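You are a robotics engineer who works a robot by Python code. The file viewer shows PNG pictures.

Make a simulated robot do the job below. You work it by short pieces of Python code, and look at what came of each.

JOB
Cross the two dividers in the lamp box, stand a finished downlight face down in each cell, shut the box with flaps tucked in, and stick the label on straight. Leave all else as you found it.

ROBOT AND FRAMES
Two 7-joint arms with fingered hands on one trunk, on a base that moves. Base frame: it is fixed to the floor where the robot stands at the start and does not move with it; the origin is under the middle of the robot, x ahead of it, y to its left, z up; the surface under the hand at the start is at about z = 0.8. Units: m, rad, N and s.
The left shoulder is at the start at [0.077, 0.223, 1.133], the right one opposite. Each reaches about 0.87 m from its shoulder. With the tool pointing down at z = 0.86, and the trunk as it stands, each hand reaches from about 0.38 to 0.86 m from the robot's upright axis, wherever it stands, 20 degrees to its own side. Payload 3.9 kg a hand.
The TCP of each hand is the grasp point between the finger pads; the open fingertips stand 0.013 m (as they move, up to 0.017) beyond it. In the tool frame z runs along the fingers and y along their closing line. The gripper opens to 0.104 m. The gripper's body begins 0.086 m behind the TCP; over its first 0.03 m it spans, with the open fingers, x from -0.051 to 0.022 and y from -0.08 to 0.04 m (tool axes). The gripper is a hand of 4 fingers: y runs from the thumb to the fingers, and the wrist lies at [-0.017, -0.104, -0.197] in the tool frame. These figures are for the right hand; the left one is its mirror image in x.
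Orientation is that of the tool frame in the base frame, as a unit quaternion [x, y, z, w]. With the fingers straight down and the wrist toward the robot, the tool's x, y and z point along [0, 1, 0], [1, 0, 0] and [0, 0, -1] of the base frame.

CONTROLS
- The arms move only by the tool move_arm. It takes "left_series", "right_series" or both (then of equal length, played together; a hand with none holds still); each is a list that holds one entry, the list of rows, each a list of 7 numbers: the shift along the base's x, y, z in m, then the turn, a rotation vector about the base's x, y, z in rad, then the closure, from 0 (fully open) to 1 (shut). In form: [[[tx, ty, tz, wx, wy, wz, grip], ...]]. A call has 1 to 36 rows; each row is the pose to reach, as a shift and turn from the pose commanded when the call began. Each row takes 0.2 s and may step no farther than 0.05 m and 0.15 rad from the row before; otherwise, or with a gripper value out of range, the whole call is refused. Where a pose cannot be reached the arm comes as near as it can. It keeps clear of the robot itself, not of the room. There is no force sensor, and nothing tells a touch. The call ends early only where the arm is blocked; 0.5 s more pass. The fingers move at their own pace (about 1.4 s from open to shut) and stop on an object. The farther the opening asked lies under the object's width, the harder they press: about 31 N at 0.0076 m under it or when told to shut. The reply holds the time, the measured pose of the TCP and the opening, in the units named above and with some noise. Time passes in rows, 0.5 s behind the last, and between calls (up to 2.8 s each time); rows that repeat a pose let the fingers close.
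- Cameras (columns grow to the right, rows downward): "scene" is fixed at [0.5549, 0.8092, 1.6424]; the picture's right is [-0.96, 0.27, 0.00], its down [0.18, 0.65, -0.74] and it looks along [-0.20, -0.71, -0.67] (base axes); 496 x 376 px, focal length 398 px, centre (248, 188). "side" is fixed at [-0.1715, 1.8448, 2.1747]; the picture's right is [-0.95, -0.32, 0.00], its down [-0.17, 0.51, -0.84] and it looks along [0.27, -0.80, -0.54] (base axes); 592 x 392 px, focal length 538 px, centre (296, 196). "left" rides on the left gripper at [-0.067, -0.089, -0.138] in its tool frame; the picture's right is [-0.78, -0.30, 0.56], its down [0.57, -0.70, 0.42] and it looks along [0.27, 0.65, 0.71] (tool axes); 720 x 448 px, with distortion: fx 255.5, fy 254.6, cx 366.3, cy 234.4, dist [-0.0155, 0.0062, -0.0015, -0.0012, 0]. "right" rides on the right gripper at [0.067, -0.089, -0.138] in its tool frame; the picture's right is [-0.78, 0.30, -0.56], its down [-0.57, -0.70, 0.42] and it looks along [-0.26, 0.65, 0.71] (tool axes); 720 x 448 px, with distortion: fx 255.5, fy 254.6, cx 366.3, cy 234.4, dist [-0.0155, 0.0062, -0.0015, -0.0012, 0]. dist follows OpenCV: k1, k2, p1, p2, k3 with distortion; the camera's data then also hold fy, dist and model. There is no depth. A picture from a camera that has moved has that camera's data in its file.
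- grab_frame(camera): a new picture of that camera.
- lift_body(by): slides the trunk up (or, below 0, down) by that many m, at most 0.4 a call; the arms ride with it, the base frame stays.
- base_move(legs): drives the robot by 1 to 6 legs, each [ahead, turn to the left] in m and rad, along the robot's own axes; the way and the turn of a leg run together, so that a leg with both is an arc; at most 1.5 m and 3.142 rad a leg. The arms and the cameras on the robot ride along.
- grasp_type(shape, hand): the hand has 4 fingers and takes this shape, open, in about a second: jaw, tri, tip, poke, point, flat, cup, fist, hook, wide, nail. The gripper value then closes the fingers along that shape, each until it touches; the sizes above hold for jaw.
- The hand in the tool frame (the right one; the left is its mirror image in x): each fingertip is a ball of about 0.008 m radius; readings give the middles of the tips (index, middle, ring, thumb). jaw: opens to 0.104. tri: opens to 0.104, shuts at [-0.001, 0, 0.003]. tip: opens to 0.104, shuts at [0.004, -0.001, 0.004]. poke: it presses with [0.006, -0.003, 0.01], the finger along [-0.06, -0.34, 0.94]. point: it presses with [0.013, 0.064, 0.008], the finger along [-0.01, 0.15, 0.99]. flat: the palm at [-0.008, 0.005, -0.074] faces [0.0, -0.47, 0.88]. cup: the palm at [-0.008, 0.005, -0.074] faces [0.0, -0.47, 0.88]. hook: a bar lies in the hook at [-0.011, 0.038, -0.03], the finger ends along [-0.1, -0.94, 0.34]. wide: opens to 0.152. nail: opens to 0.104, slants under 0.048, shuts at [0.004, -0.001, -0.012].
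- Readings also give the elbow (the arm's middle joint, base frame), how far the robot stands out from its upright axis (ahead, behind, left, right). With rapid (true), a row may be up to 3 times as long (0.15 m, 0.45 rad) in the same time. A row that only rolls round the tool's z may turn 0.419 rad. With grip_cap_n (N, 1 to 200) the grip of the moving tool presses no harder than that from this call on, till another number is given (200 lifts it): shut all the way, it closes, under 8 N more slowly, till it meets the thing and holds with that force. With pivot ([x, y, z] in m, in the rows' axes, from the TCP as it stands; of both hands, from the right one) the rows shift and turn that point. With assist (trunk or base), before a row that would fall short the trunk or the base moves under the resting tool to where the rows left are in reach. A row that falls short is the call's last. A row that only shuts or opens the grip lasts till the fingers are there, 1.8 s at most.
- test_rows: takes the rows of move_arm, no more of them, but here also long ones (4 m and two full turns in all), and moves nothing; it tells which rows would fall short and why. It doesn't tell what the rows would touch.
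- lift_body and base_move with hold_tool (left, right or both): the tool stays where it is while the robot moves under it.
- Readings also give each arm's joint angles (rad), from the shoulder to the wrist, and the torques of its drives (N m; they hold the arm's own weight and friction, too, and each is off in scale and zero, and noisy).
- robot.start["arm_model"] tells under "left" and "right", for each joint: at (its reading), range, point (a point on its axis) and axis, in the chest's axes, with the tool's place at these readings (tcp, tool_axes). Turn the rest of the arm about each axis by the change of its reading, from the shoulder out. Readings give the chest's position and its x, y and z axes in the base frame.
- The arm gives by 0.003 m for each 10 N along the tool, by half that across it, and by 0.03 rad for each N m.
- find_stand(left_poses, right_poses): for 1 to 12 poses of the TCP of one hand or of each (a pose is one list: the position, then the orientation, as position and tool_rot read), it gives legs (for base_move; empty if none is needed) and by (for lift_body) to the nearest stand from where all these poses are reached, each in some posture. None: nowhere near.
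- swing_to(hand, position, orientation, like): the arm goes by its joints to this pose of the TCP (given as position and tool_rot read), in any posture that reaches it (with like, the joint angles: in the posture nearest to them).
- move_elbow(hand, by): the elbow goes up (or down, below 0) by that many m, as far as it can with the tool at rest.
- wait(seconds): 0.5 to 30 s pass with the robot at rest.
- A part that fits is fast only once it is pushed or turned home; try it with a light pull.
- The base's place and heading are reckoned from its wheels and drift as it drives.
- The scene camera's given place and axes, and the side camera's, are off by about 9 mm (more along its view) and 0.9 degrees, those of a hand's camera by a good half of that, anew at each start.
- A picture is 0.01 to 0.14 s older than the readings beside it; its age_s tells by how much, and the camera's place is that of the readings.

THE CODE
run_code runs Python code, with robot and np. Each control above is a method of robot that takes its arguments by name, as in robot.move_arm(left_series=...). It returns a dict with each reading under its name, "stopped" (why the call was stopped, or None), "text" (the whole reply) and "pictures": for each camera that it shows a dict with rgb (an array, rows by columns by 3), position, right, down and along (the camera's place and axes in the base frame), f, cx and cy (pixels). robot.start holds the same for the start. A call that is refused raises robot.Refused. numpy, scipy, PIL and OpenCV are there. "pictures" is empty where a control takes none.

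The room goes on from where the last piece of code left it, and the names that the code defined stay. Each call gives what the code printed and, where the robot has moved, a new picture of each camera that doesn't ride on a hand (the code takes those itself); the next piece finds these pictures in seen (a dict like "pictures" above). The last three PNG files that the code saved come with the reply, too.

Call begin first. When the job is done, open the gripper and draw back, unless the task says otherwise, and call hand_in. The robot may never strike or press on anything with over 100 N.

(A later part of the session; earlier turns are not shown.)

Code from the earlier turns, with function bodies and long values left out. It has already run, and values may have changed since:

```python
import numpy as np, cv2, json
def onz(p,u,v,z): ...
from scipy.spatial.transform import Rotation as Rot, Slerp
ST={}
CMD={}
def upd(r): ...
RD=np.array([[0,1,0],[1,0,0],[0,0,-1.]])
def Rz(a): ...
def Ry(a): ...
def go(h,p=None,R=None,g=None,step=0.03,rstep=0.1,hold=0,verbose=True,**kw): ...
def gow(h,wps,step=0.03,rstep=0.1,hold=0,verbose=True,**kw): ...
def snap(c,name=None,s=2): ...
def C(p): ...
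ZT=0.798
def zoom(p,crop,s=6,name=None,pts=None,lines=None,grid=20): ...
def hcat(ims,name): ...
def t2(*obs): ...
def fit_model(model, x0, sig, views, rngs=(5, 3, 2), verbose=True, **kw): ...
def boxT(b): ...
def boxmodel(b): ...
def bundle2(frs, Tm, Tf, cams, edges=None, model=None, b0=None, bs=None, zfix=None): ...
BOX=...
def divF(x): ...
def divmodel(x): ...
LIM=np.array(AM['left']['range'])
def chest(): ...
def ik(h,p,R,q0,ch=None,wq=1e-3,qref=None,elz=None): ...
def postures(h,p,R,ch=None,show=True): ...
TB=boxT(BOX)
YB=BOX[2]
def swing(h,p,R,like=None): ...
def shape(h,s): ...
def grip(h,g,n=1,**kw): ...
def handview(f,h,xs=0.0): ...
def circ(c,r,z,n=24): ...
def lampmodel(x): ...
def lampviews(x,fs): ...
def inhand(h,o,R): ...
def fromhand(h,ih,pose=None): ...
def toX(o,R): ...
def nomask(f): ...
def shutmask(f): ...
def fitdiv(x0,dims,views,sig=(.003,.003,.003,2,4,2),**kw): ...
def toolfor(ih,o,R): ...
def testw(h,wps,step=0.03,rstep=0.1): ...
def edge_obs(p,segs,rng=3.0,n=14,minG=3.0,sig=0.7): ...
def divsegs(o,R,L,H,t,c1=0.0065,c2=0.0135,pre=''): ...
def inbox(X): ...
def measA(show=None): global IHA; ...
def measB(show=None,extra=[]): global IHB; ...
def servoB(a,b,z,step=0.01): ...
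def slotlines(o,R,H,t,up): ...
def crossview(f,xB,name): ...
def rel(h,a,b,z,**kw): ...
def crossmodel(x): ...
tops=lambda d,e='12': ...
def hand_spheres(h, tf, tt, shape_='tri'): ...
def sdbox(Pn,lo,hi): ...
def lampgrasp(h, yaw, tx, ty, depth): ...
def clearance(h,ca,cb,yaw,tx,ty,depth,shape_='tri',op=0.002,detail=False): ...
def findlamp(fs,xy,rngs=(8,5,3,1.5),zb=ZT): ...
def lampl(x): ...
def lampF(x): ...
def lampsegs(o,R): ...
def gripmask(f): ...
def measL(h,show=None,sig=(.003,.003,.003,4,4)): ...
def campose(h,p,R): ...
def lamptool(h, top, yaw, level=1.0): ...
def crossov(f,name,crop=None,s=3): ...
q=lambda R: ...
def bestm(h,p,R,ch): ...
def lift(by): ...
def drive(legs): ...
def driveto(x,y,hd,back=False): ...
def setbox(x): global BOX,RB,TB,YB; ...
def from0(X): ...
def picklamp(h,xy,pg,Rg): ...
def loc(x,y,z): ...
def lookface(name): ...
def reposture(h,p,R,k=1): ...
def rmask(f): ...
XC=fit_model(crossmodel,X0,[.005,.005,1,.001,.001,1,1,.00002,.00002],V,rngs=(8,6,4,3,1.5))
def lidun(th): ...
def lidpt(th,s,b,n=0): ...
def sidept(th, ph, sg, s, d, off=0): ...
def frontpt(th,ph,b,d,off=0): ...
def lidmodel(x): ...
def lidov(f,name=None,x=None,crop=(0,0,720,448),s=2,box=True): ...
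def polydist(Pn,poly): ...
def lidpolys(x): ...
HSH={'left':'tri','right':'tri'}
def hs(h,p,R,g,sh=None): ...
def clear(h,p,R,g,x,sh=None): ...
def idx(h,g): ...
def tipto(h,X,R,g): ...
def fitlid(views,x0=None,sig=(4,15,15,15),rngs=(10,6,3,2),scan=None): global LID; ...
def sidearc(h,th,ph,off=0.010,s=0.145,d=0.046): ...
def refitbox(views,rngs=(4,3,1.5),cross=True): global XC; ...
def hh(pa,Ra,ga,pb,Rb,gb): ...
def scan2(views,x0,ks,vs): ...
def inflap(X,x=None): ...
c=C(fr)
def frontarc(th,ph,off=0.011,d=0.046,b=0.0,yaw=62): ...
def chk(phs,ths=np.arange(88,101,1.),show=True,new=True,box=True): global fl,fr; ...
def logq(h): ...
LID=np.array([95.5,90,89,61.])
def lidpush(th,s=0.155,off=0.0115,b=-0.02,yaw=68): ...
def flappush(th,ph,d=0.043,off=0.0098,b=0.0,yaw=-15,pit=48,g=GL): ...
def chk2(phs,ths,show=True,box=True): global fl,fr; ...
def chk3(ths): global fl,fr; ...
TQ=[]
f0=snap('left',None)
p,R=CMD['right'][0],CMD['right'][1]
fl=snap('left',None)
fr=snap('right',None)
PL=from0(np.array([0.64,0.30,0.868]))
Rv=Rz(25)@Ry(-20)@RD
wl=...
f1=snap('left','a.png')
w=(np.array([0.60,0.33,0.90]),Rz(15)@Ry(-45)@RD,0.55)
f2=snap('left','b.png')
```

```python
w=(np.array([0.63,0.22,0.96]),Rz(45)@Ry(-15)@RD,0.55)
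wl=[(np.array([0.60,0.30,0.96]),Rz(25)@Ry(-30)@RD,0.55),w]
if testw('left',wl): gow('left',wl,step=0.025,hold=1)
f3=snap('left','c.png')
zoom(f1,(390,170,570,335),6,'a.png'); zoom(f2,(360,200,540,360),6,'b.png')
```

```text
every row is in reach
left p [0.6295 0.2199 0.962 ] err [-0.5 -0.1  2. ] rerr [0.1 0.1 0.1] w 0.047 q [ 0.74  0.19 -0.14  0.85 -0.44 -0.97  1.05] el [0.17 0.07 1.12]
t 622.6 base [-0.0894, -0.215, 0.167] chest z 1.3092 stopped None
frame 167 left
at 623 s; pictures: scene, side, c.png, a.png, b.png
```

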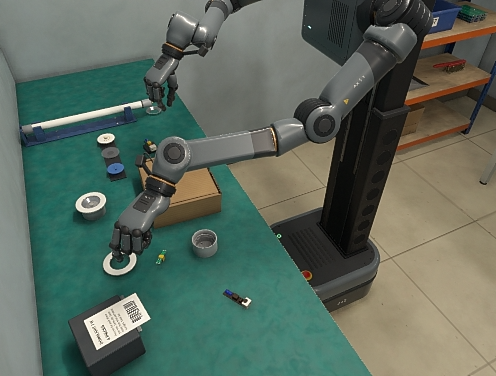

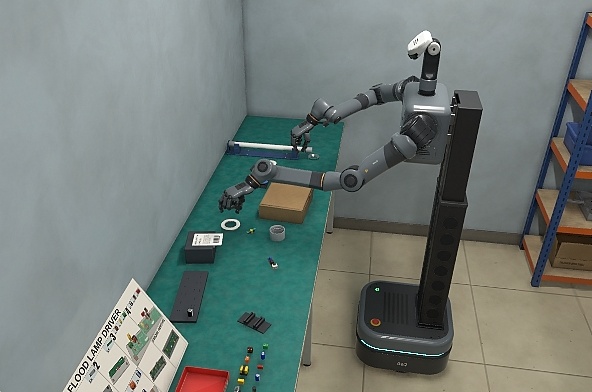

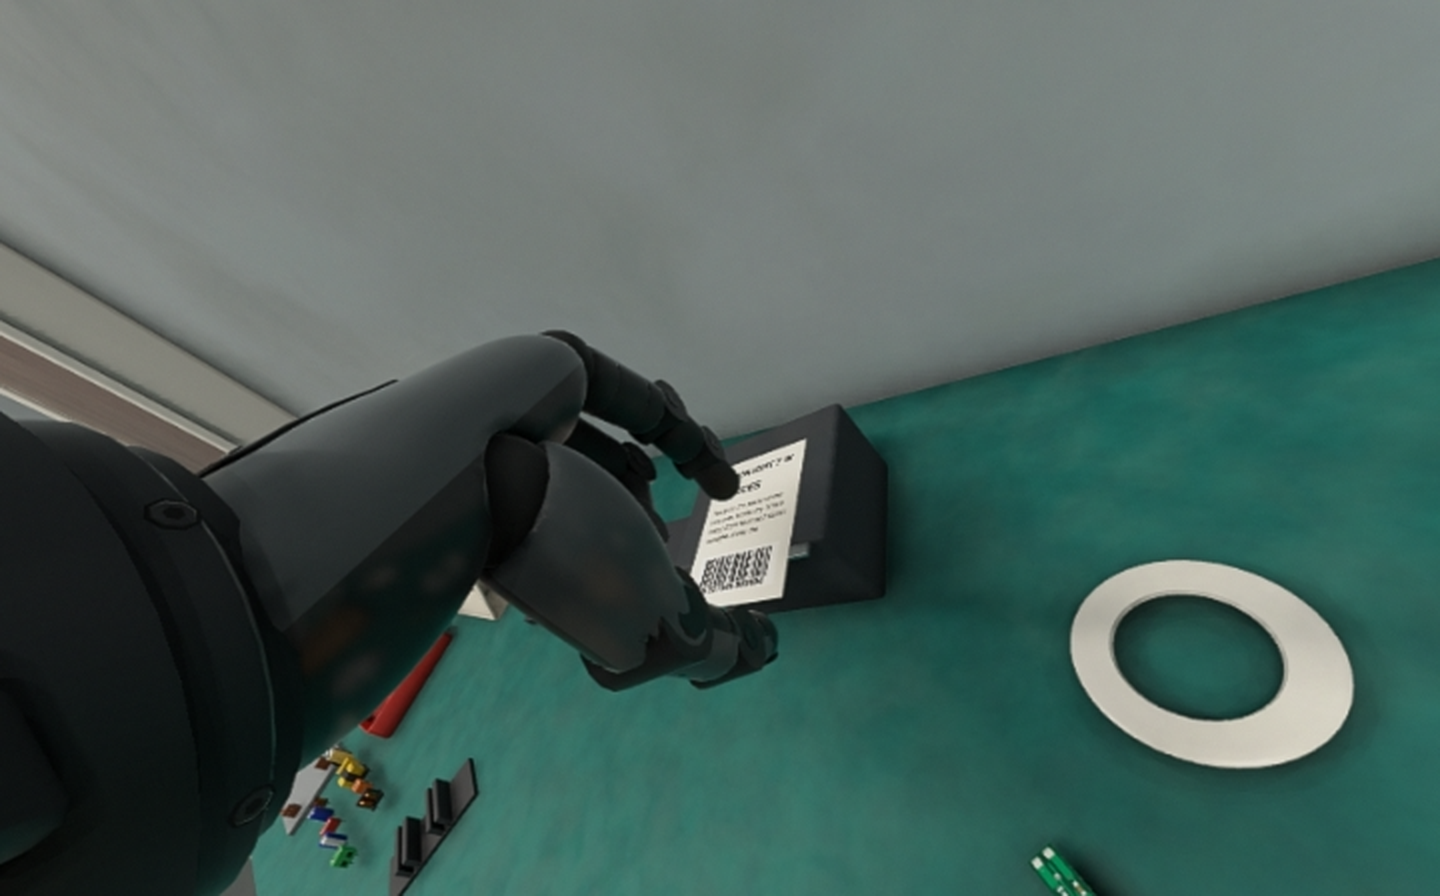

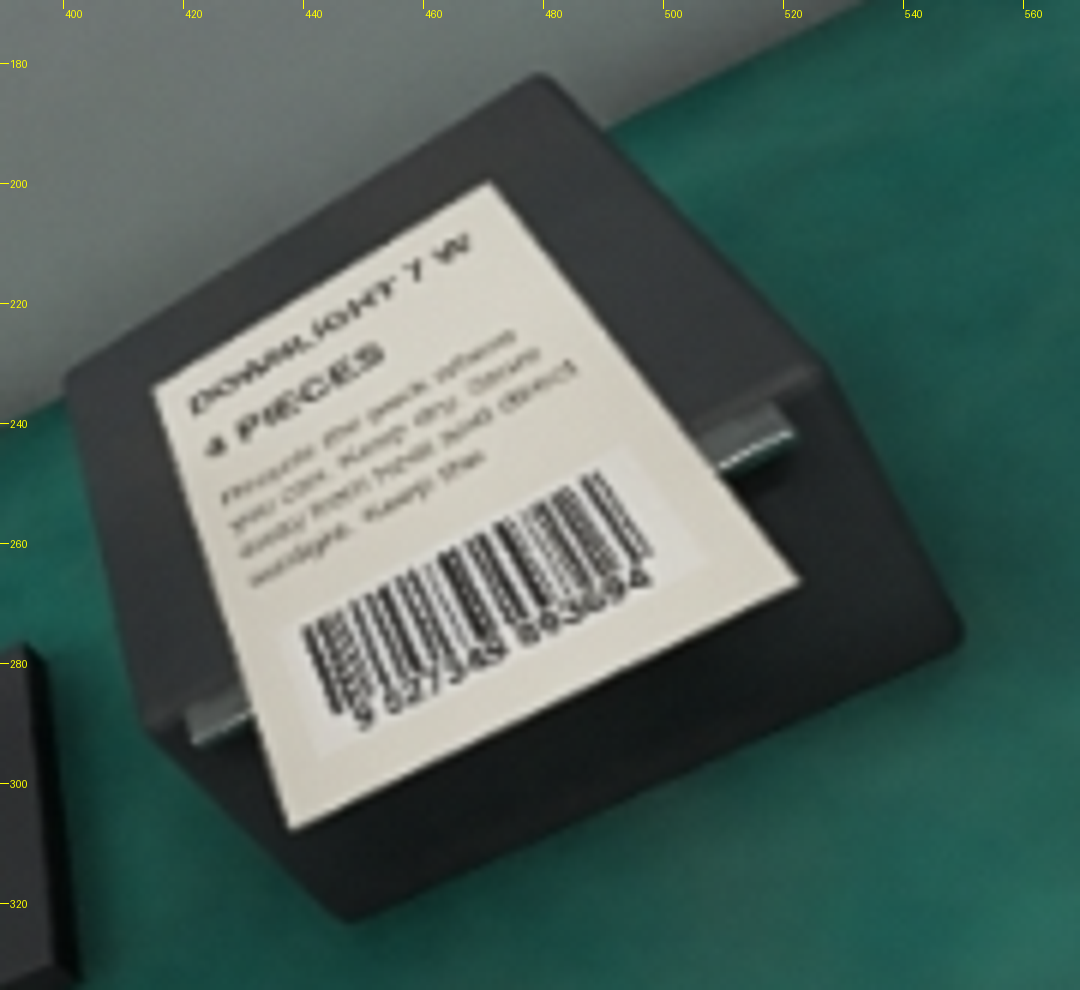

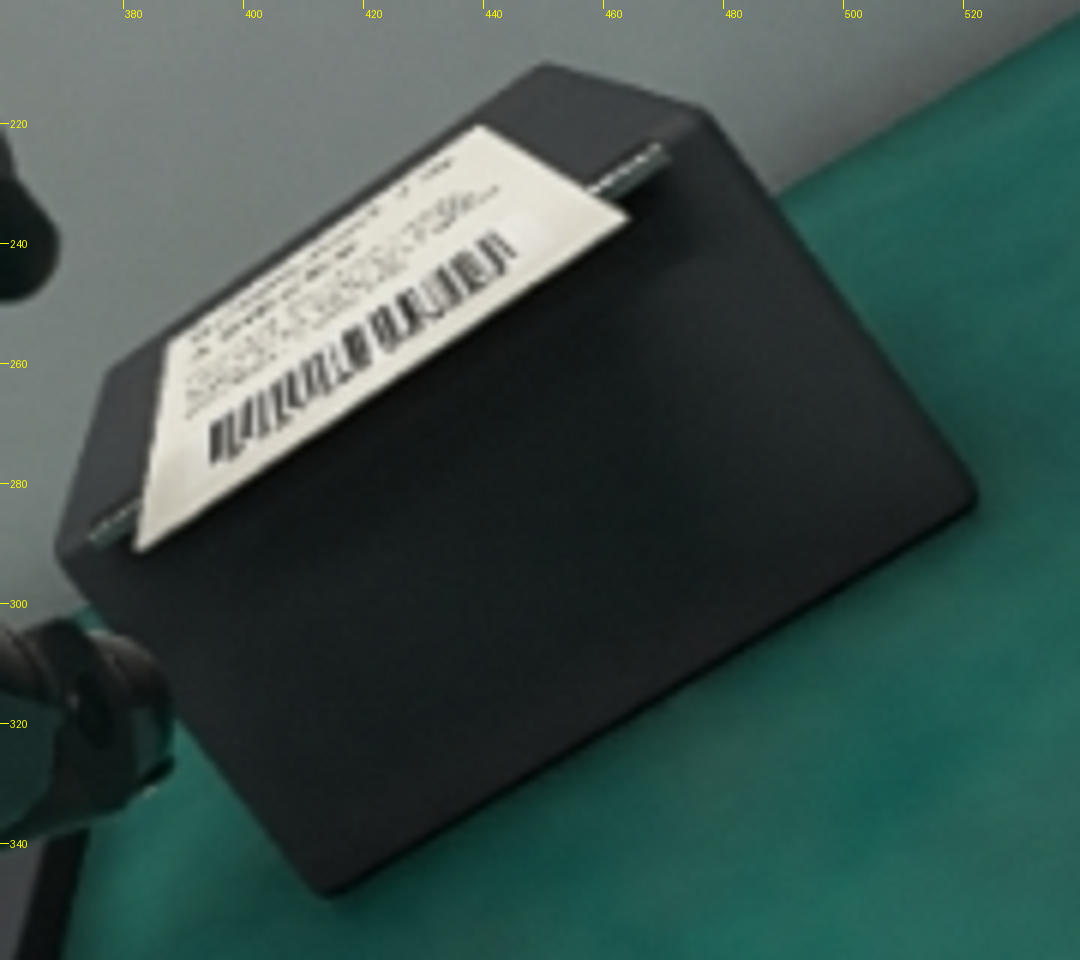

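```python
def T6(f,x,y,crop): return (f,2*(crop[0]+x/6),2*(crop[1]+y/6))
c1=(390,170); c2=(360,200)
pts={'NR':[T6(f1,802,580,c1),T6(f2,631,217,c2),(f3,782,598)],
     'NL':[T6(f1,290,832,c1),T6(f2,135,552,c2)],
     'FR':[T6(f1,490,180,c1),T6(f2,479,124,c2),(f3,807,438)],
     'FL':[T6(f1,152,388,c1),T6(f2,168,345,c2)],
     'barR':[T6(f1,795,430,c1),T6(f2,662,146,c2),(f3,808,550)],
     'barL':[T6(f1,193,742,c1),T6(f2,88,540,c2)],
     'botR':[T6(f1,966,640,c1),T6(f2,980,500,c2),(f3,885,597)],
     'botL':[T6(f1,347,926,c1),T6(f2,325,902,c2)],
     'topR':[T6(f1,826,364,c1),T6(f2,706,106,c2)],
     'backR':[T6(f1,542,70,c1),T6(f2,546,61,c2),(f3,838,403)]}
P={}
for k,v in pts.items(): P[k]=t2(*v); print(k,P[k])
```

```text
NR (array([0.6472, 0.2639, 0.873 ]), [0.00035087543332977864, 0.00020683447610916794, 0.000366590629484105])
NL (array([0.6205, 0.3363, 0.8733]), [0.0002624831882857295, 0.00026248318828574527])
FR (array([0.756 , 0.3035, 0.8728]), [0.00015673398418354674, 0.0005091995566729621, 0.0004493571957905246])
FL (array([0.7299, 0.3764, 0.8729]), [0.00023426499299276823, 0.00023426499299288302])
barR (array([0.6763, 0.2619, 0.8712]), [0.0008051207929786765, 0.00015608705962124418, 0.00067980392427139])
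barL (array([0.6406, 0.3564, 0.8717]), [0.0003332114701274253, 0.00033321147012753557])
botR (array([0.6863, 0.2566, 0.7983]), [0.000350196737786686, 0.00037330725694262475, 0.00037719137542512586])
botL (array([0.6457, 0.367 , 0.7983]), [0.0004199535405056441, 0.0004199535405057984])
topR (array([0.6869, 0.2559, 0.8705]), [0.00010908256249834091, 0.00010908256249841246])
backR (array([0.7866, 0.2927, 0.8713]), [0.00037626846008326226, 0.00039527239932556925, 0.00042318385838330984])
at 623 s; pictures: none, as the robot has not moved
```

```python
LW,LL=0.0772,0.1160
def labpts(x):
    # x: near-edge mid x,y,z, yaw, W, L
    R=Rz(x[3]); o=np.array(x[:3]); W,L=x[4],x[5]
    return [o+R@np.array(v) for v in ((0,-W/2,0),(0,W/2,0),(L,W/2,0),(L,-W/2,0))]
def labmodel(x):
    NR,NL,FL,FR_=labpts(x); return {'n':(NR,NL),'l':(NL,FL),'f':(FL,FR_),'r':(FR_,NR)}
LAB=fit_model(labmodel,[0.6338,0.3001,0.873,20,LW,LL],[.003,.003,.003,2,.003,.003],[(f1,list('nlfr')),(f2,list('nlfr')),(f3,list('rnf'))],rngs=(2,1.5))
def labgrasp(x,pit=62,dep=0.016):
    R=Rz(x[3])@Ry(-pit)@RD; c=np.array(x[:3])+Rz(x[3])@np.array([dep,0,-0.0004])
    return c-R@np.array([0.001,0,0.003]),R
pg,Rg=labgrasp(LAB)
print(pg,clear('left',pg,Rg,0.7,LID,'tri'))
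Rp=Rz(YB)@Ry(-65)@RD; pp=TB(-0.035,0,0.117)
Rr=Rz(YB+80)@RD; pr=TB(0.05,0,0.085)
qq=lambda p,R: list(map(float,p))+list(map(float,Rot.from_matrix(R).as_quat()))
r=robot.find_stand(left_poses=[qq(pg,Rg),qq(pg+[0,0,0.08],Rg),qq(pp,Rp)],right_poses=[qq(pr,Rr)]); print(r['text'] if isinstance(r,dict) else r)
```

```text
fit [ 0.634   0.3004  0.8733 19.9469  0.0769  0.1155] [(56, 0.07), (56, 0.21), (32, 0.19)]
[0.6469 0.304  0.8743] {'lid': 148, 'L': 148, 'R': 352, 'F': 182, 'box': 136, 'table': 25}
legs: [[0.075, 0.0]]
by: -0.2
at 623 s; pictures: scene, side
```

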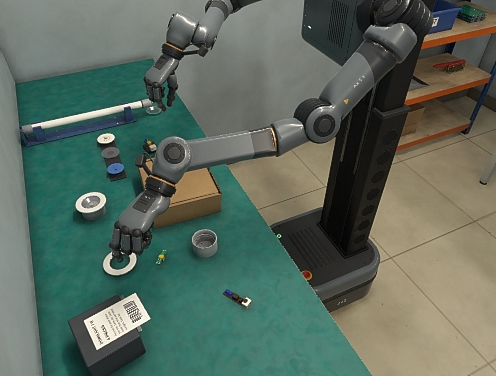

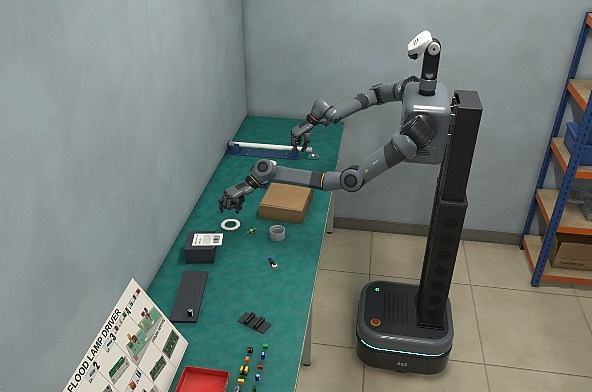

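```python
cp,cR=chest(); hd=ST['robot x, y, heading'][2]
for dx,dz in ((0.0,-0.15),(0.06,-0.10),(0.09,-0.10),(0.09,-0.05),(0.06,-0.15)):
    ch=(cp+np.array([dx*np.cos(hd),dx*np.sin(hd),dz]),cR)
    print('stand',dx,dz)
    for nm,h,p,R in (('pinch','left',pg,Rg),('place','left',pp,Rp),('press','right',pr,Rr),('press2','right',TB(-0.05,0,0.085),Rr)):
        o=[x for x in postures(h,p,R,ch,show=False) if x[1]<0.003]
        if not o: print('  ',nm,'none'); continue
        b=max(o,key=lambda x:x[2]); print('  ',nm,len(o),b[0].round(2),'margin %.2f'%b[2],'el',b[3].round(2))
print(LIM)
```

```text
stand 0.0 -0.15
   pinch 6 [ 0.55  0.19  0.21  0.96  0.37  0.21 -0.28] margin 0.59 el [0.13 0.09 0.94]
   place 4 [ 0.2   0.47 -0.91  1.75 -1.46 -0.91  1.84] margin 0.76 el [0.01 0.13 0.9 ]
   press 5 [ 1.23  0.63 -1.14  1.32  1.67 -0.96 -0.52] margin 1.03 el [ 0.32 -0.46  1.11]
   press2 5 [ 0.88  0.68 -0.88  1.82  1.27 -1.13 -0.23] margin 0.70 el [ 0.28 -0.51  1.04]
stand 0.06 -0.1
   pinch 6 [ 0.37  0.1   0.26  1.07  0.07  0.29 -0.04] margin 0.50 el [0.14 0.08 0.95]
   place 5 [-0.24  0.22 -0.64  1.76 -2.1  -0.62  2.12] margin 0.62 el [-0.05  0.06  0.93]
   press 5 [ 0.91  0.62 -0.95  1.59  1.33 -1.03 -0.39] margin 0.93 el [ 0.34 -0.48  1.09]
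   press2 5 [ 0.55  0.56 -0.76  1.97  0.98 -1.24 -0.25] margin 0.54 el [ 0.27 -0.5   1.01]
stand 0.09 -0.1
   pinch 6 [ 0.18  0.5  -0.15  1.41  1.5   0.35 -0.99] margin 0.90 el [0.1  0.17 0.96]
   place 5 [-0.16  0.4  -0.84  1.81 -1.88 -0.84  2.01] margin 0.71 el [-0.01  0.12  0.93]
   press 5 [ 0.88  0.69 -0.99  1.73  1.29 -1.   -0.3 ] margin 0.78 el [ 0.37 -0.5   1.09]
   press2 5 [ 0.34  0.34 -0.62  2.05  0.78 -1.45 -0.36] margin 0.46 el [ 0.25 -0.46  0.96]
stand 0.09 -0.05
   pinch 6 [ 0.31  0.66 -0.53  1.21  1.54  0.64 -0.73] margin 1.06 el [0.12 0.21 1.04]
   place 5 [-0.14  0.38 -0.84  1.65 -1.98 -0.89  2.17] margin 0.78 el [-0.    0.11  0.98]
   press 4 [ 0.9   0.68 -1.12  1.65  1.3  -0.86 -0.34] margin 0.86 el [ 0.37 -0.49  1.14]
   press2 4 [ 0.31  0.39 -0.69  1.97  0.78 -1.31 -0.39] margin 0.54 el [ 0.24 -0.48  1.01]
stand 0.06 -0.15
   pinch 6 [ 0.34  0.09  0.26  1.26  0.09  0.13 -0.07] margin 0.49 el [0.13 0.07 0.9 ]
   place 5 [ 0.    0.46 -0.9   1.89 -1.6  -0.9   1.81] margin 0.62 el [0.01 0.14 0.89]
   press 5 [ 1.48  0.84 -1.56  1.66  1.84 -0.65 -0.36] margin 0.86 el [ 0.38 -0.49  1.19]
   press2 5 [ 0.57  0.51 -0.66  2.03  1.   -1.39 -0.22] margin 0.48 el [ 0.28 -0.49  0.96]
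[[-1.1519  2.9671]
 [-0.4014  2.5656]
 [-2.5656  2.5656]
 [ 0.0349  2.5133]
 [-2.8623  2.8623]
 [-2.0071  2.0071]
 [-3.002   3.002 ]]
at 623 s; pictures: none, as the robot has not moved
```

```python
go('left',np.array([0.50,0.25,1.04]),Rz(20)@Ry(-35)@RD,0.55,step=0.03)
go('right',CMD['right'][0]+[-0.03,0,0.06],CMD['right'][1],0.9)
drive([[0.07,0.0]])
lift(-0.08)
shape('left','tri'); HSH['left']='tri'
grip('left',0.7,1)
f1=snap('left','a.png'); fr=snap('right','b.png')
```

```text
left p [0.5004 0.2499 1.0388] err [ 0.4 -0.1 -1.2] rerr [ 0.1  0.  -0.1] w 0.047 q [ 0.06  0.48 -0.09  1.81 -0.13 -0.67  0.65] el [-0.02  0.15  1.05]
t 624.4 base [-0.0894, -0.215, 0.167] chest z 1.307 stopped None
right p [ 0.466  -0.2652  1.0787] err [-2.1398  0.456   0.7   ] rerr [ 0.2 -0.3  0.1] w 0.012 q [ 0.62  1.12 -0.74  2.26  0.8  -1.21  0.81] el [ 0.21 -0.63  1.22]
t 625.5 base [-0.0894, -0.215, 0.167] chest z 1.308 stopped None
left p [0.5697 0.2635 1.0392] err [0. 0. 0.] rerr [0. 0. 0.] w 0.047 q [ 0.07  0.48 -0.09  1.81 -0.13 -0.67  0.65] el [0.04 0.17 1.05]
right p [ 0.5365 -0.2539  1.0775] err [0. 0. 0.] rerr [0. 0. 0.] w 0.012 q [ 0.62  1.12 -0.74  2.26  0.8  -1.22  0.81] el [ 0.28 -0.62  1.22]
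t 627.1 base [-0.02, -0.2036, 0.159] chest z 1.3078 stopped None
left p [0.5689 0.2615 0.9595] err [0. 0. 0.] rerr [0. 0. 0.] w 0.047 q [ 0.07  0.48 -0.09  1.81 -0.14 -0.67  0.65] el [0.04 0.16 0.97]
right p [ 0.5361 -0.254   0.9973] err [0. 0. 0.] rerr [0. 0. 0.] w 0.012 q [ 0.62  1.12 -0.74  2.26  0.8  -1.22  0.81] el [ 0.28 -0.62  1.14]
t 628.6 base [-0.0203, -0.2036, 0.159] chest z 1.2279 stopped None
g 0.7 w 0.031 [[-0.0094, 0.0231, 0.003], [0.0112, 0.0229, 0.004], [0.0303, -0.0069, -0.0543], [-0.0005, -0.0241, 0.0028]]
frame 168 left
frame 169 right
at 632 s; pictures: scene, side, a.png, b.png
```

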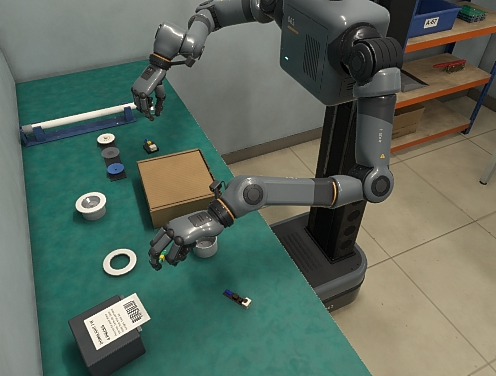

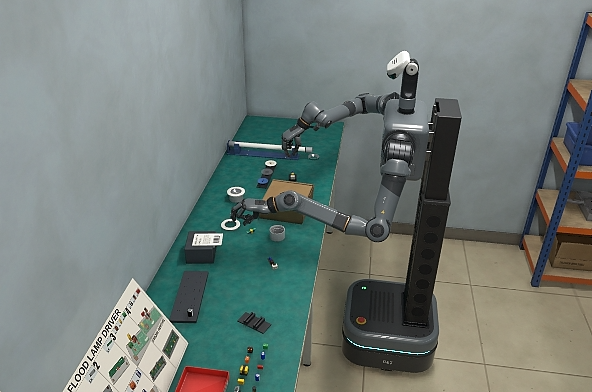

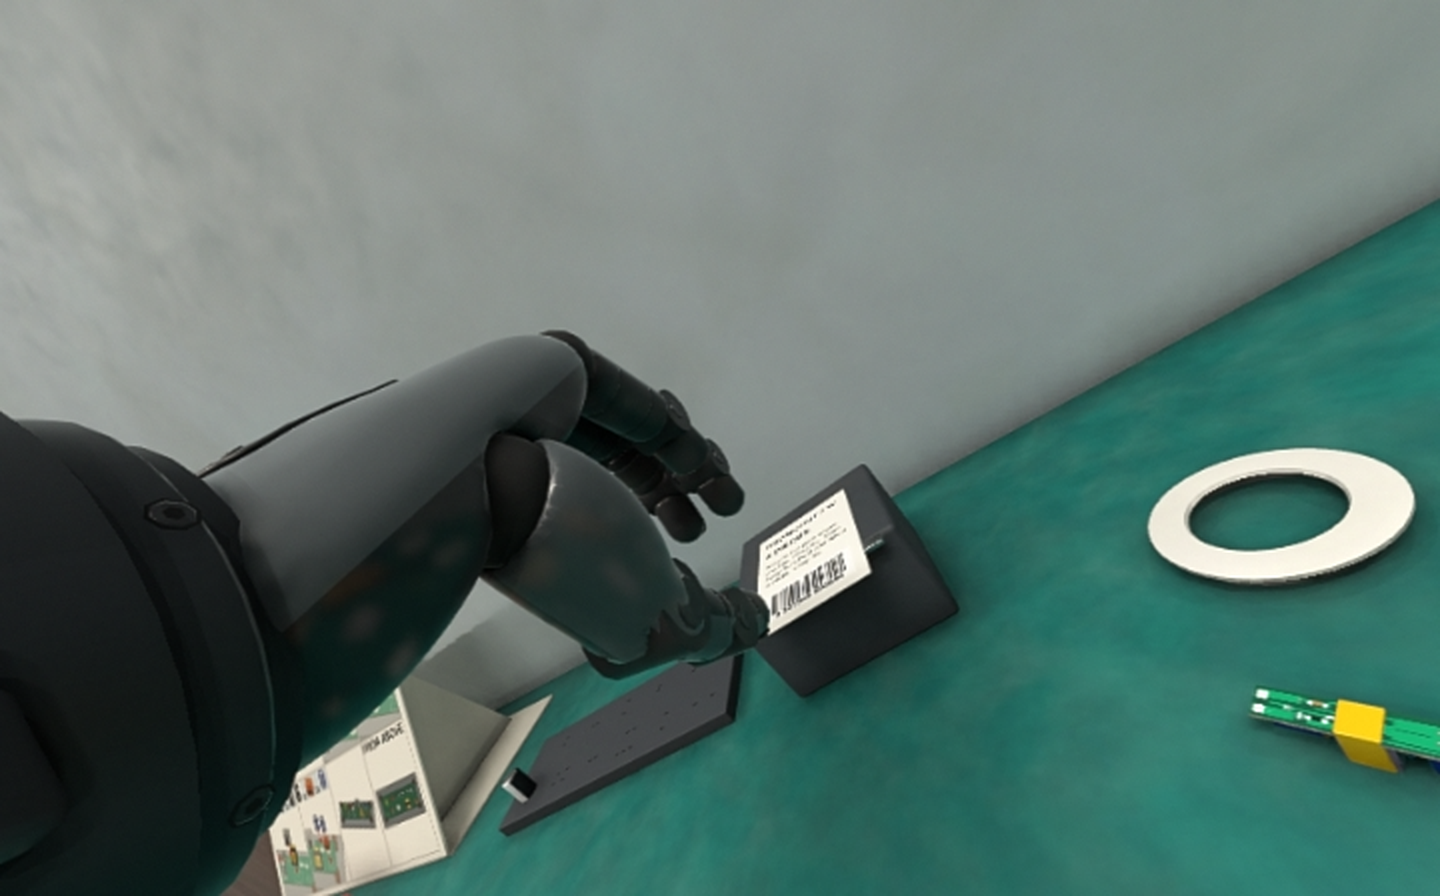

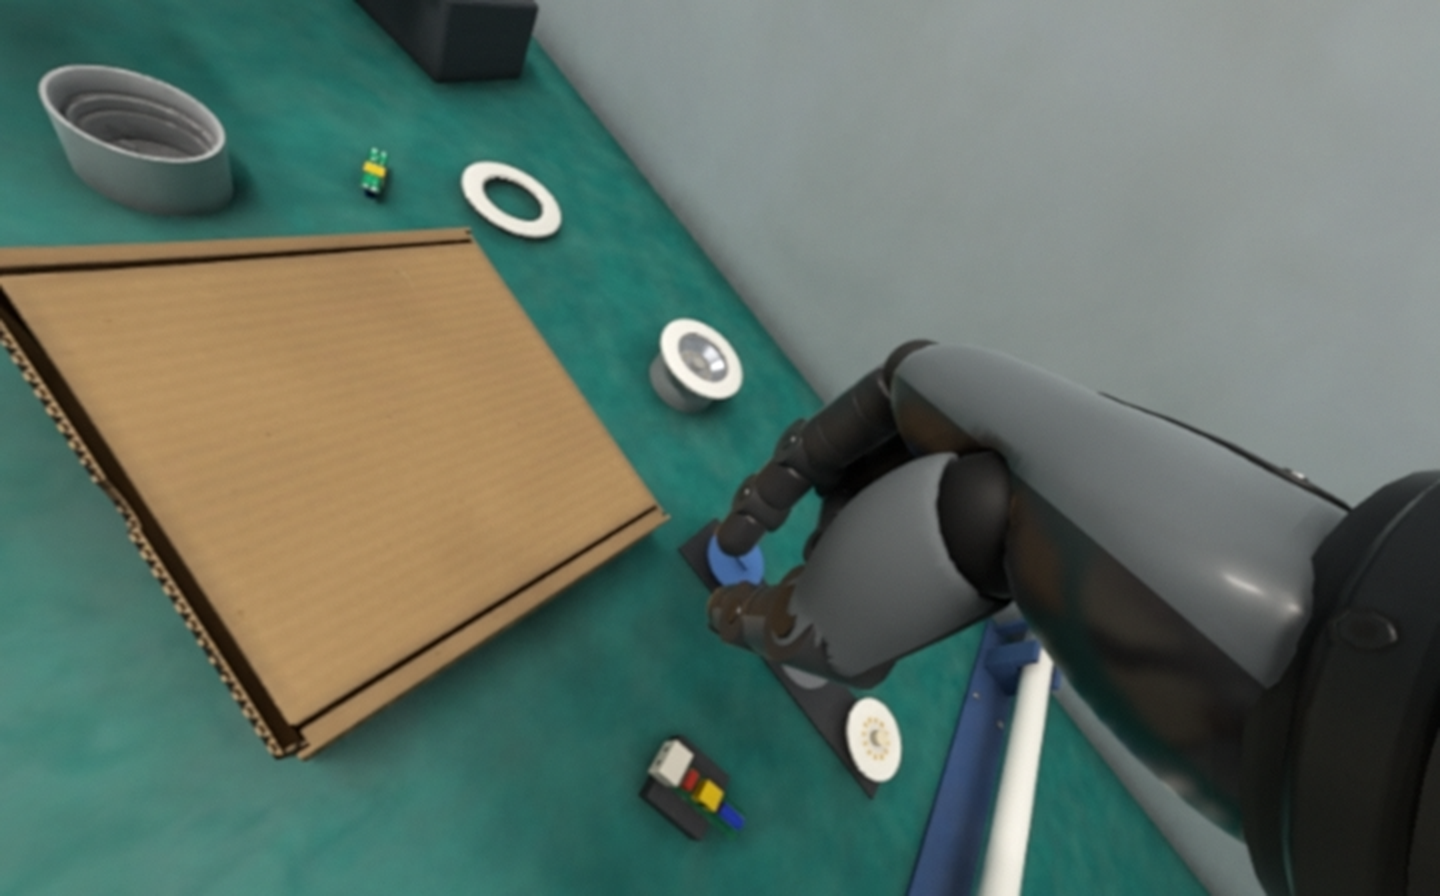

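```python
go('left',np.array([0.575,0.335,0.955]),Rz(20)@Ry(-30)@RD,0.7,hold=1)
f2=snap('left',None)
go('left',np.array([0.42,0.30,1.02]),Rz(10)@Ry(-5)@RD,0.7,hold=1)
f3=snap('left','c.png')
LAB=fit_model(labmodel,LAB,[.01,.01,.001,2,.0001,.0001],[(f1,list('nfr')),(f2,list('nlfr'))],rngs=(8,5,3,1.5))
zoom(f2,(380,180,580,380),5,'a.png',lines=list(labmodel(LAB).values()))
def closed(x):
    b=BOX.copy(); b[:3]=x[:3]; M=boxmodel(b); T=boxT(b)
    M['Bto']=(T(0.098,-0.10,0.0725),T(0.098,0.10,0.0725)); return M
x=fit_model(closed,BOX[:3],[.01,.01,2],[(fr,['Rto','Lto','Rti','Lti','Bto'])],rngs=(8,5,3,1.5))
zoom(fr,(0,90,360,400),3,'b.png',lines=list(closed(x).values()))
```

```text
left p [0.5749 0.3374 0.9556] err [-0.1  2.4  0.6] rerr [ 0.1 -0.1 -0.2] w 0.0315 q [ 0.14  0.67 -0.06  1.67  0.16 -0.66  0.56] el [0.06 0.21 1.01]
t 633.0 base [-0.0203, -0.2036, 0.159] chest z 1.2279 stopped None
frame 170 left
left p [0.4207 0.3008 1.0206] err [0.7 0.8 0.6] rerr [ 0.1 -0.1 -0. ] w 0.0315 q [-0.17  1.06  0.26  2.17  0.91 -1.22  0.39] el [-0.04  0.28  1.09]
t 634.8 base [-0.0203, -0.2036, 0.159] chest z 1.2279 stopped None
frame 171 left
fit [ 0.6373  0.3021  0.8719 20.0354  0.0769  0.1155] [(40, 0.14), (42, 0.18)]
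fit [ 0.5002 -0.106   5.2441] [(70, 0.06)]
at 635 s; pictures: scene, side, c.png, a.png, b.png
```

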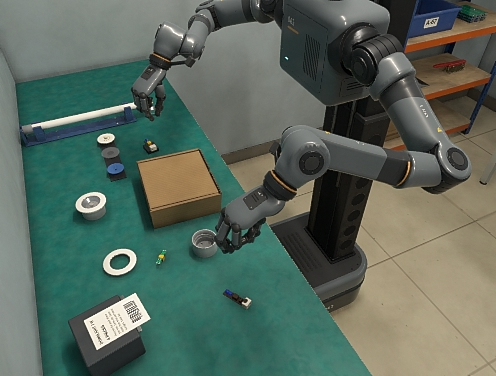

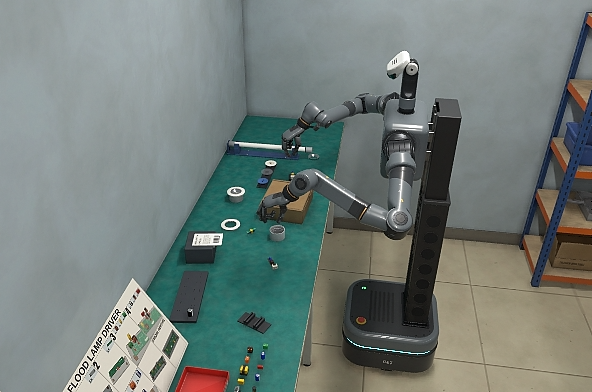

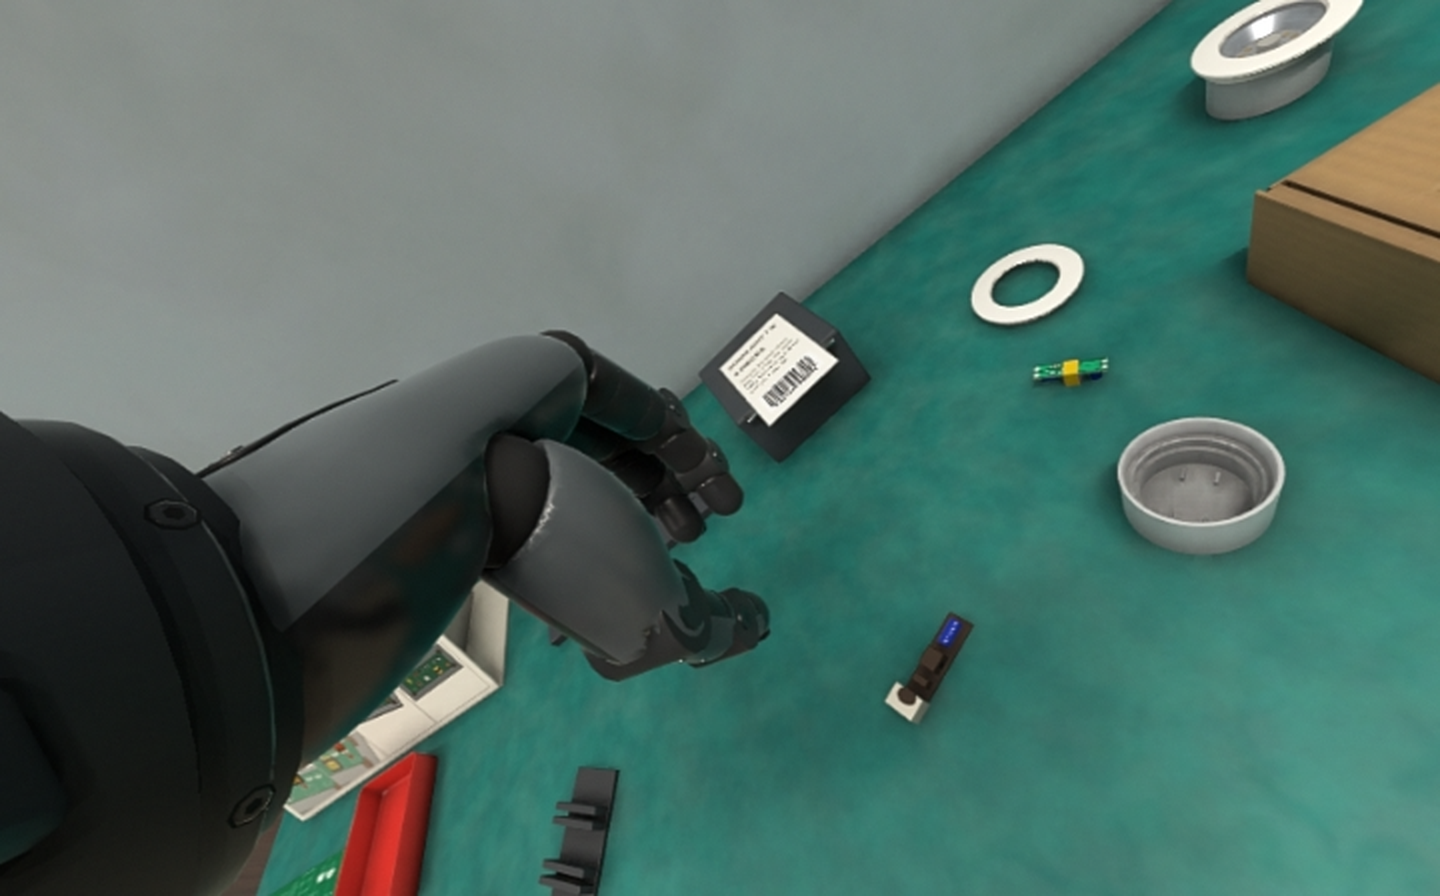

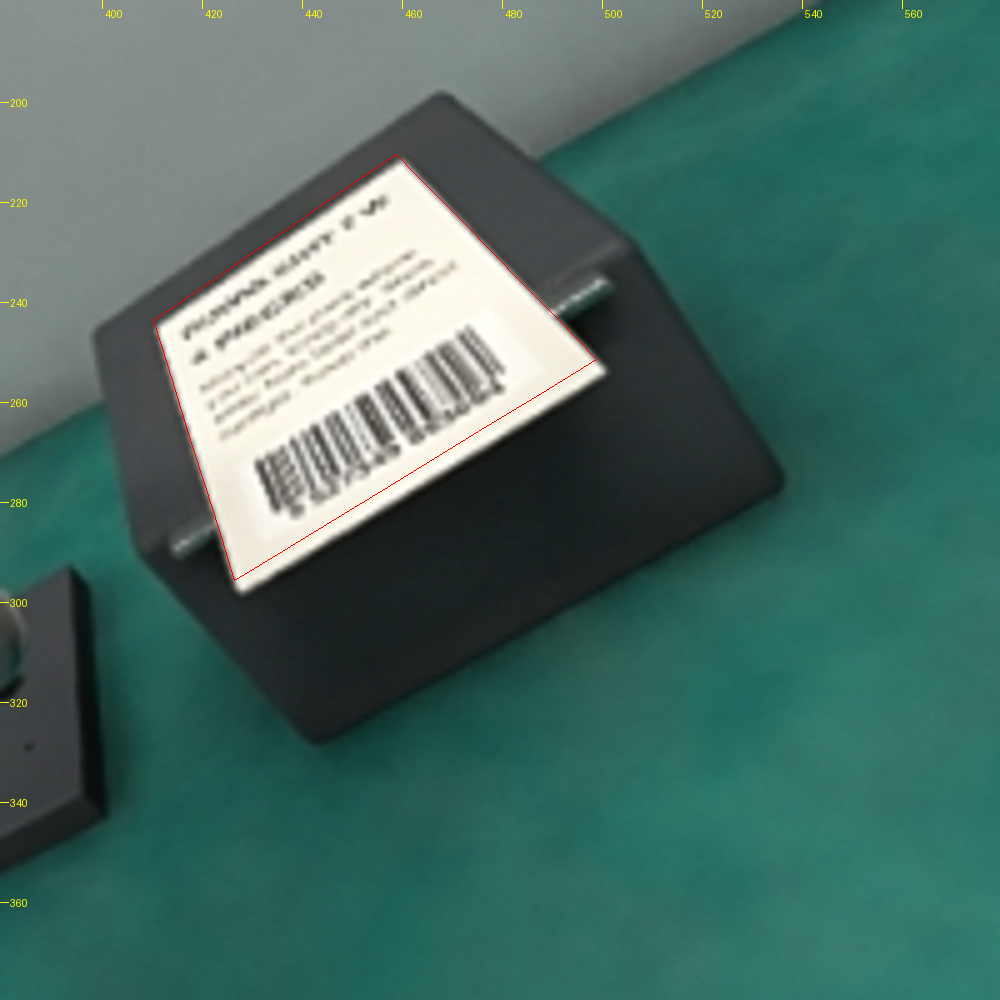

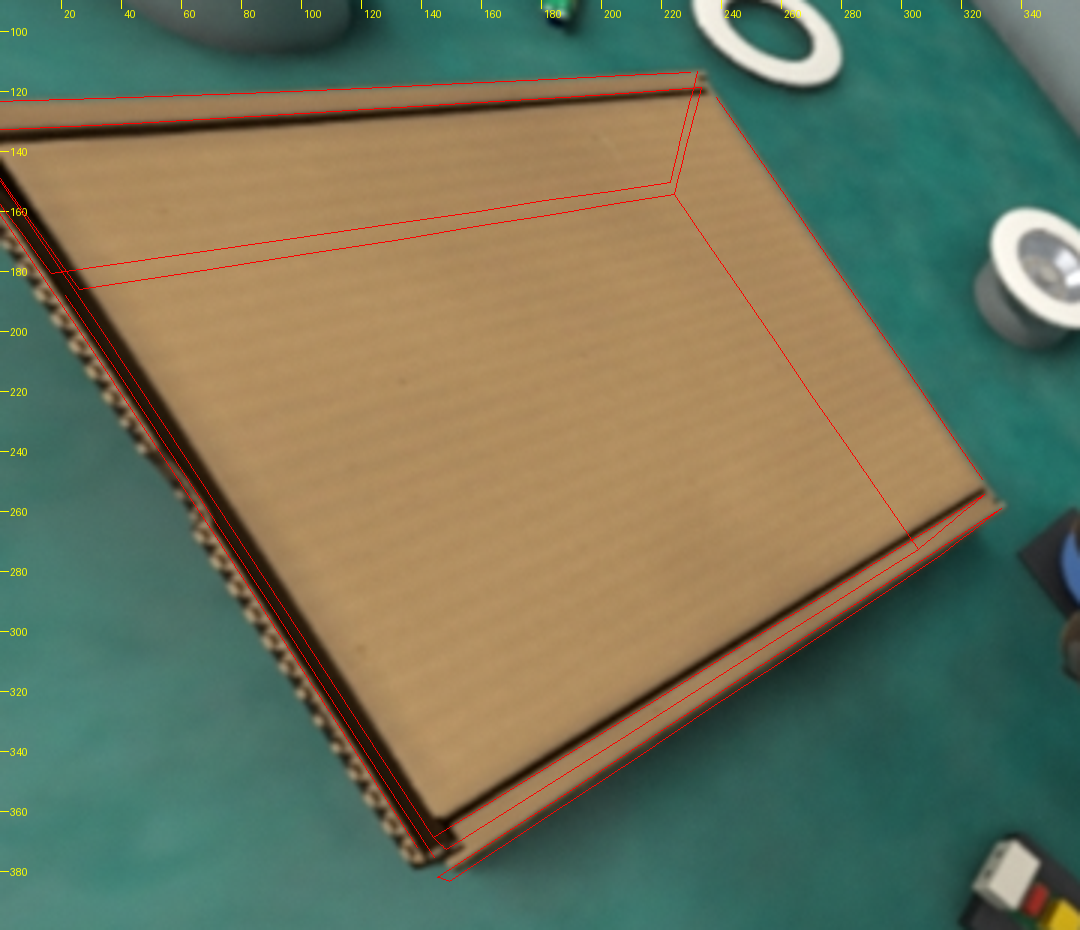

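```python
XC[:3]=x; setbox(XC); LID=np.array([-0.5,90,90,88.])
nr=t2((f1,871,571),(f2,2*(380+607/5),2*(180+372/5)),(f3,838,360)); fr_=t2((f1,844,488),(f2,2*(380+402/5),2*(180+158/5)),(f3,777,314))
nl=t2((f2,2*(380+238/5),2*(180+594/5)),(f3,770,425))
print(nr,nl,fr_)
x0=LAB.copy(); x0[:3]=(nr[0]+nl[0])/2
LAB=fit_model(labmodel,x0,[.003,.003,.002,2,.0001,.0001],[(f1,list('nfr')),(f2,list('nlfr')),(f3,list('nlfr'))],rngs=(2,1.5,1.5))
hcat([zoom(f2,(400,195,520,315),5,None,lines=list(labmodel(LAB).values())),zoom(f1,(350,220,470,340),5,None,lines=list(labmodel(LAB).values()))]).save('a.png')
c=C(f3)
HOU=onz(c,1201/2,470/2,ZT+0.035); PCB=[onz(c,960/2,618/2,ZT+0.003),onz(c,903/2,702/2,ZT+0.012)]; PCB2=[onz(c,1036/2,374/2,ZT+0.012),onz(c,1108/2,364/2,ZT+0.012)]
print(HOU,PCB,PCB2)
for pit in (55,60,65):
    pg,Rg=labgrasp(LAB,pit)
    for back in (0,0.04):
        Pn,r=hs('left',pg-Rz(20)@np.array([back,0,0]),Rg,0.7,'tri')
        dh=(np.hypot(np.maximum(np.linalg.norm(Pn[:,:2]-HOU[:2],axis=1)-0.035,0),np.maximum(Pn[:,2]-ZT-0.042,0))-r).min()
        dp=min((np.linalg.norm(Pn-(q+[0,0,0.008]),axis=1)-r).min() for q in PCB+PCB2)-0.008
        print(pit,back,'housing',round(dh*1000),'pcb',round(dp*1000),'table',round((Pn[:,2]-r-ZT).min()*1000))
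```

```text
(array([0.6472, 0.2642, 0.8727]), [0.001908136066150474, 0.0016465227135754553, 0.0002667093177564558]) (array([0.6147, 0.3327, 0.8772]), [0.0004972625870674841, 0.0004972625870675474]) (array([0.753 , 0.3024, 0.8735]), [0.0020648875331575225, 0.0009126957090789476, 0.0011859745951827575])
fit [ 0.6328  0.3001  0.8725 20.0488  0.0769  0.1155] [(40, 1.37), (56, 0.33), (56, 0.24)]
Traceback (most recent call last):
  File "code120", line 7, in <module>
    hcat([zoom(f2,(400,195,520,315),5,None,lines=list(labmodel(LAB).values())),zoom(f1,(350,220,470,340),5,None,lines=list(labmodel(LAB).values()))]).save('a.png')
    ~~~~^^^^^^^^^^^^^^^^^^^^^^^^^^^^^^^^^^^^^^^^^^^^^^^^^^^^^^^^^^^^^^^^^^^^^^^^^^^^^^^^^^^^^^^^^^^^^^^^^^^^^^^^^^^^^^^^^^^^^^^^^^^^^^^^^^^^^^^^^^^^^
TypeError: hcat() missing 1 required positional argument: 'name'
at 635 s; pictures: none, as the robot has not moved
```

```python
LAB=fit_model(labmodel,LAB,[.003,.003,.002,2,.0001,.0001],[(f2,list('nlfr')),(f3,list('nlfr'))],rngs=(2,1.5,1.5))
c=C(f3)
HOU=onz(c,1201/2,470/2,ZT+0.035); PCB=[onz(c,960/2,618/2,ZT+0.003),onz(c,903/2,702/2,ZT+0.012)]; PCB2=[onz(c,1036/2,374/2,ZT+0.012),onz(c,1108/2,364/2,ZT+0.012)]
print(HOU,PCB,PCB2)
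def obst(p,R,g,sh='tri'):
    Pn,r=hs('left',p,R,g,sh)
    dh=(np.hypot(np.maximum(np.linalg.norm(Pn[:,:2]-HOU[:2],axis=1)-0.035,0),np.maximum(Pn[:,2]-ZT-0.042,0))-r).min()
    dp=min((np.linalg.norm(Pn-(q+[0,0,0.008]),axis=1)-r).min() for q in PCB+PCB2)-0.008
    return dict(housing=round(dh*1000),pcb=round(dp*1000),table=round((Pn[:,2]-r-ZT).min()*1000))
for pit in (55,60,65):
    pg,Rg=labgrasp(LAB,pit)
    for back in (0,0.04):
        print(pit,back,obst(pg-Rz(20)@np.array([back,0,0]),Rg,0.7))
pg,Rg=labgrasp(LAB,58); D=Rz(LAB[3])
wl=[(pg+D@np.array([-0.07,0,0.09]),Rz(20)@Ry(-35)@RD,0.7),(pg+D@np.array([-0.05,0,0.04]),Rg,0.7),(pg+D@np.array([-0.04,0,0.0]),Rg,0.7),(pg,Rg,0.7)]
print(testw('left',wl))
```

```text
fit [ 0.6332  0.3005  0.8719 19.9514  0.0769  0.1155] [(56, 0.13), (56, 0.3)]
[0.4674 0.1175 0.833 ] [array([0.4471, 0.2642, 0.801 ]), array([0.4062, 0.314 , 0.81  ])] [array([0.5919, 0.1466, 0.81  ]), array([0.5718, 0.1088, 0.81  ])]
55 0 {'housing': 22, 'pcb': 35, 'table': 46}
55 0.04 {'housing': 16, 'pcb': 45, 'table': 46}
60 0 {'housing': 9, 'pcb': 17, 'table': 31}
60 0.04 {'housing': 0, 'pcb': 30, 'table': 31}
65 0 {'housing': 3, 'pcb': -1, 'table': 12}
65 0.04 {'housing': -16, 'pcb': 15, 'table': 12}
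every row is in reach
True
at 635 s; pictures: scene, side
```

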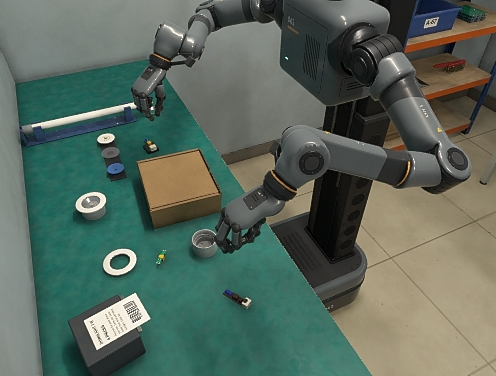

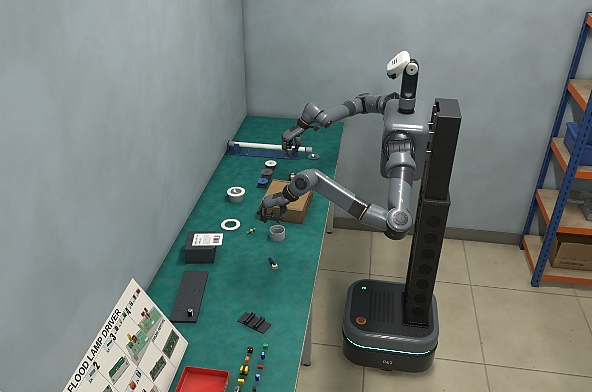

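```python
def labgrasp(x,pit=58,dep=0.016,dl=12):
    R=Rz(x[3])@Ry(-pit)@RD@Ry(dl); c=np.array(x[:3])+Rz(x[3])@np.array([dep,0,-0.0004])
    return c-R@np.array([0.0005,0,0.003]),R
for dl in (-12,12):
    pg,Rg=labgrasp(LAB,58,dl=dl); print(dl,[obst(pg-D@np.array([b,0,0]),Rg,0.7) for b in (0,0.04)], (pg+Rg@np.array([0.017,-0.104,-0.197])).round(3))
```

```text
-12 [{'housing': 36, 'pcb': 15, 'table': 35}, {'housing': 31, 'pcb': 22, 'table': 35}] [0.424 0.286 0.885]
12 [{'housing': 8, 'pcb': 39, 'table': 38}, {'housing': -4, 'pcb': 47, 'table': 38}] [0.446 0.206 0.889]
at 635 s; pictures: none, as the robot has not moved
```

```python
PIT,DL=56,-10
pg,Rg=labgrasp(LAB,PIT,dl=DL); D=Rz(LAB[3])
print([obst(pg-D@np.array([b,0,0]),Rg,0.7) for b in (0,0.04)])
wl=[(pg+D@np.array([-0.09,0,0.11]),Rz(14)@Ry(-35)@RD,0.7),(pg+D@np.array([-0.05,0,0.05]),Rg,0.7)]
assert testw('left',wl+[(pg+D@np.array([-0.035,0,0.0]),Rg,0.7),(pg,Rg,0.7)])
gow('left',wl,step=0.025,hold=2)
f1=snap('left',None)
gow('left',[(pg+D@np.array([-0.04,0,0.015]),Rg,0.7),(pg+D@np.array([-0.035,0,0.0]),Rg,0.7)],step=0.01,hold=2)
f2=snap('left',None)
LAB=fit_model(labmodel,LAB,[.003,.003,.002,2,.0001,.0001],[(f1,list('nfr')),(f2,list('nfr'))],rngs=(3,2,1.5))
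zoom(f1,(300,180,520,360),5,'a.png',lines=list(labmodel(LAB).values())); zoom(f2,(300,180,520,360),5,'b.png',lines=list(labmodel(LAB).values()))
```

```text
[{'housing': 36, 'pcb': 26, 'table': 44}, {'housing': 31, 'pcb': 32, 'table': 44}]
every row is in reach
left p [0.598  0.2886 0.9245] err [-0.8415  0.4943  1.2782] rerr [ 0.  -0.2 -0.2] w 0.0315 q [ 0.09  0.3   0.06  1.44 -0.04  0.08  0.43] el [0.06 0.12 0.96]
t 637.4 base [-0.0203, -0.2036, 0.159] chest z 1.2279 stopped None
frame 172 left
left p [0.6118 0.2944 0.8735] err [-1.1412  1.176   0.2782] rerr [ 0.  -0.2 -0.2] w 0.0315 q [ 0.18  0.27  0.06  1.21 -0.01  0.23  0.37] el [0.09 0.12 0.96]
t 639.2 base [-0.0203, -0.2036, 0.159] chest z 1.2279 stopped None
frame 173 left
fit [ 0.6444  0.3057  0.8712 19.9733  0.0769  0.1155] [(36, 0.05), (38, 0.06)]
at 639 s; pictures: scene, side, a.png, b.png
```

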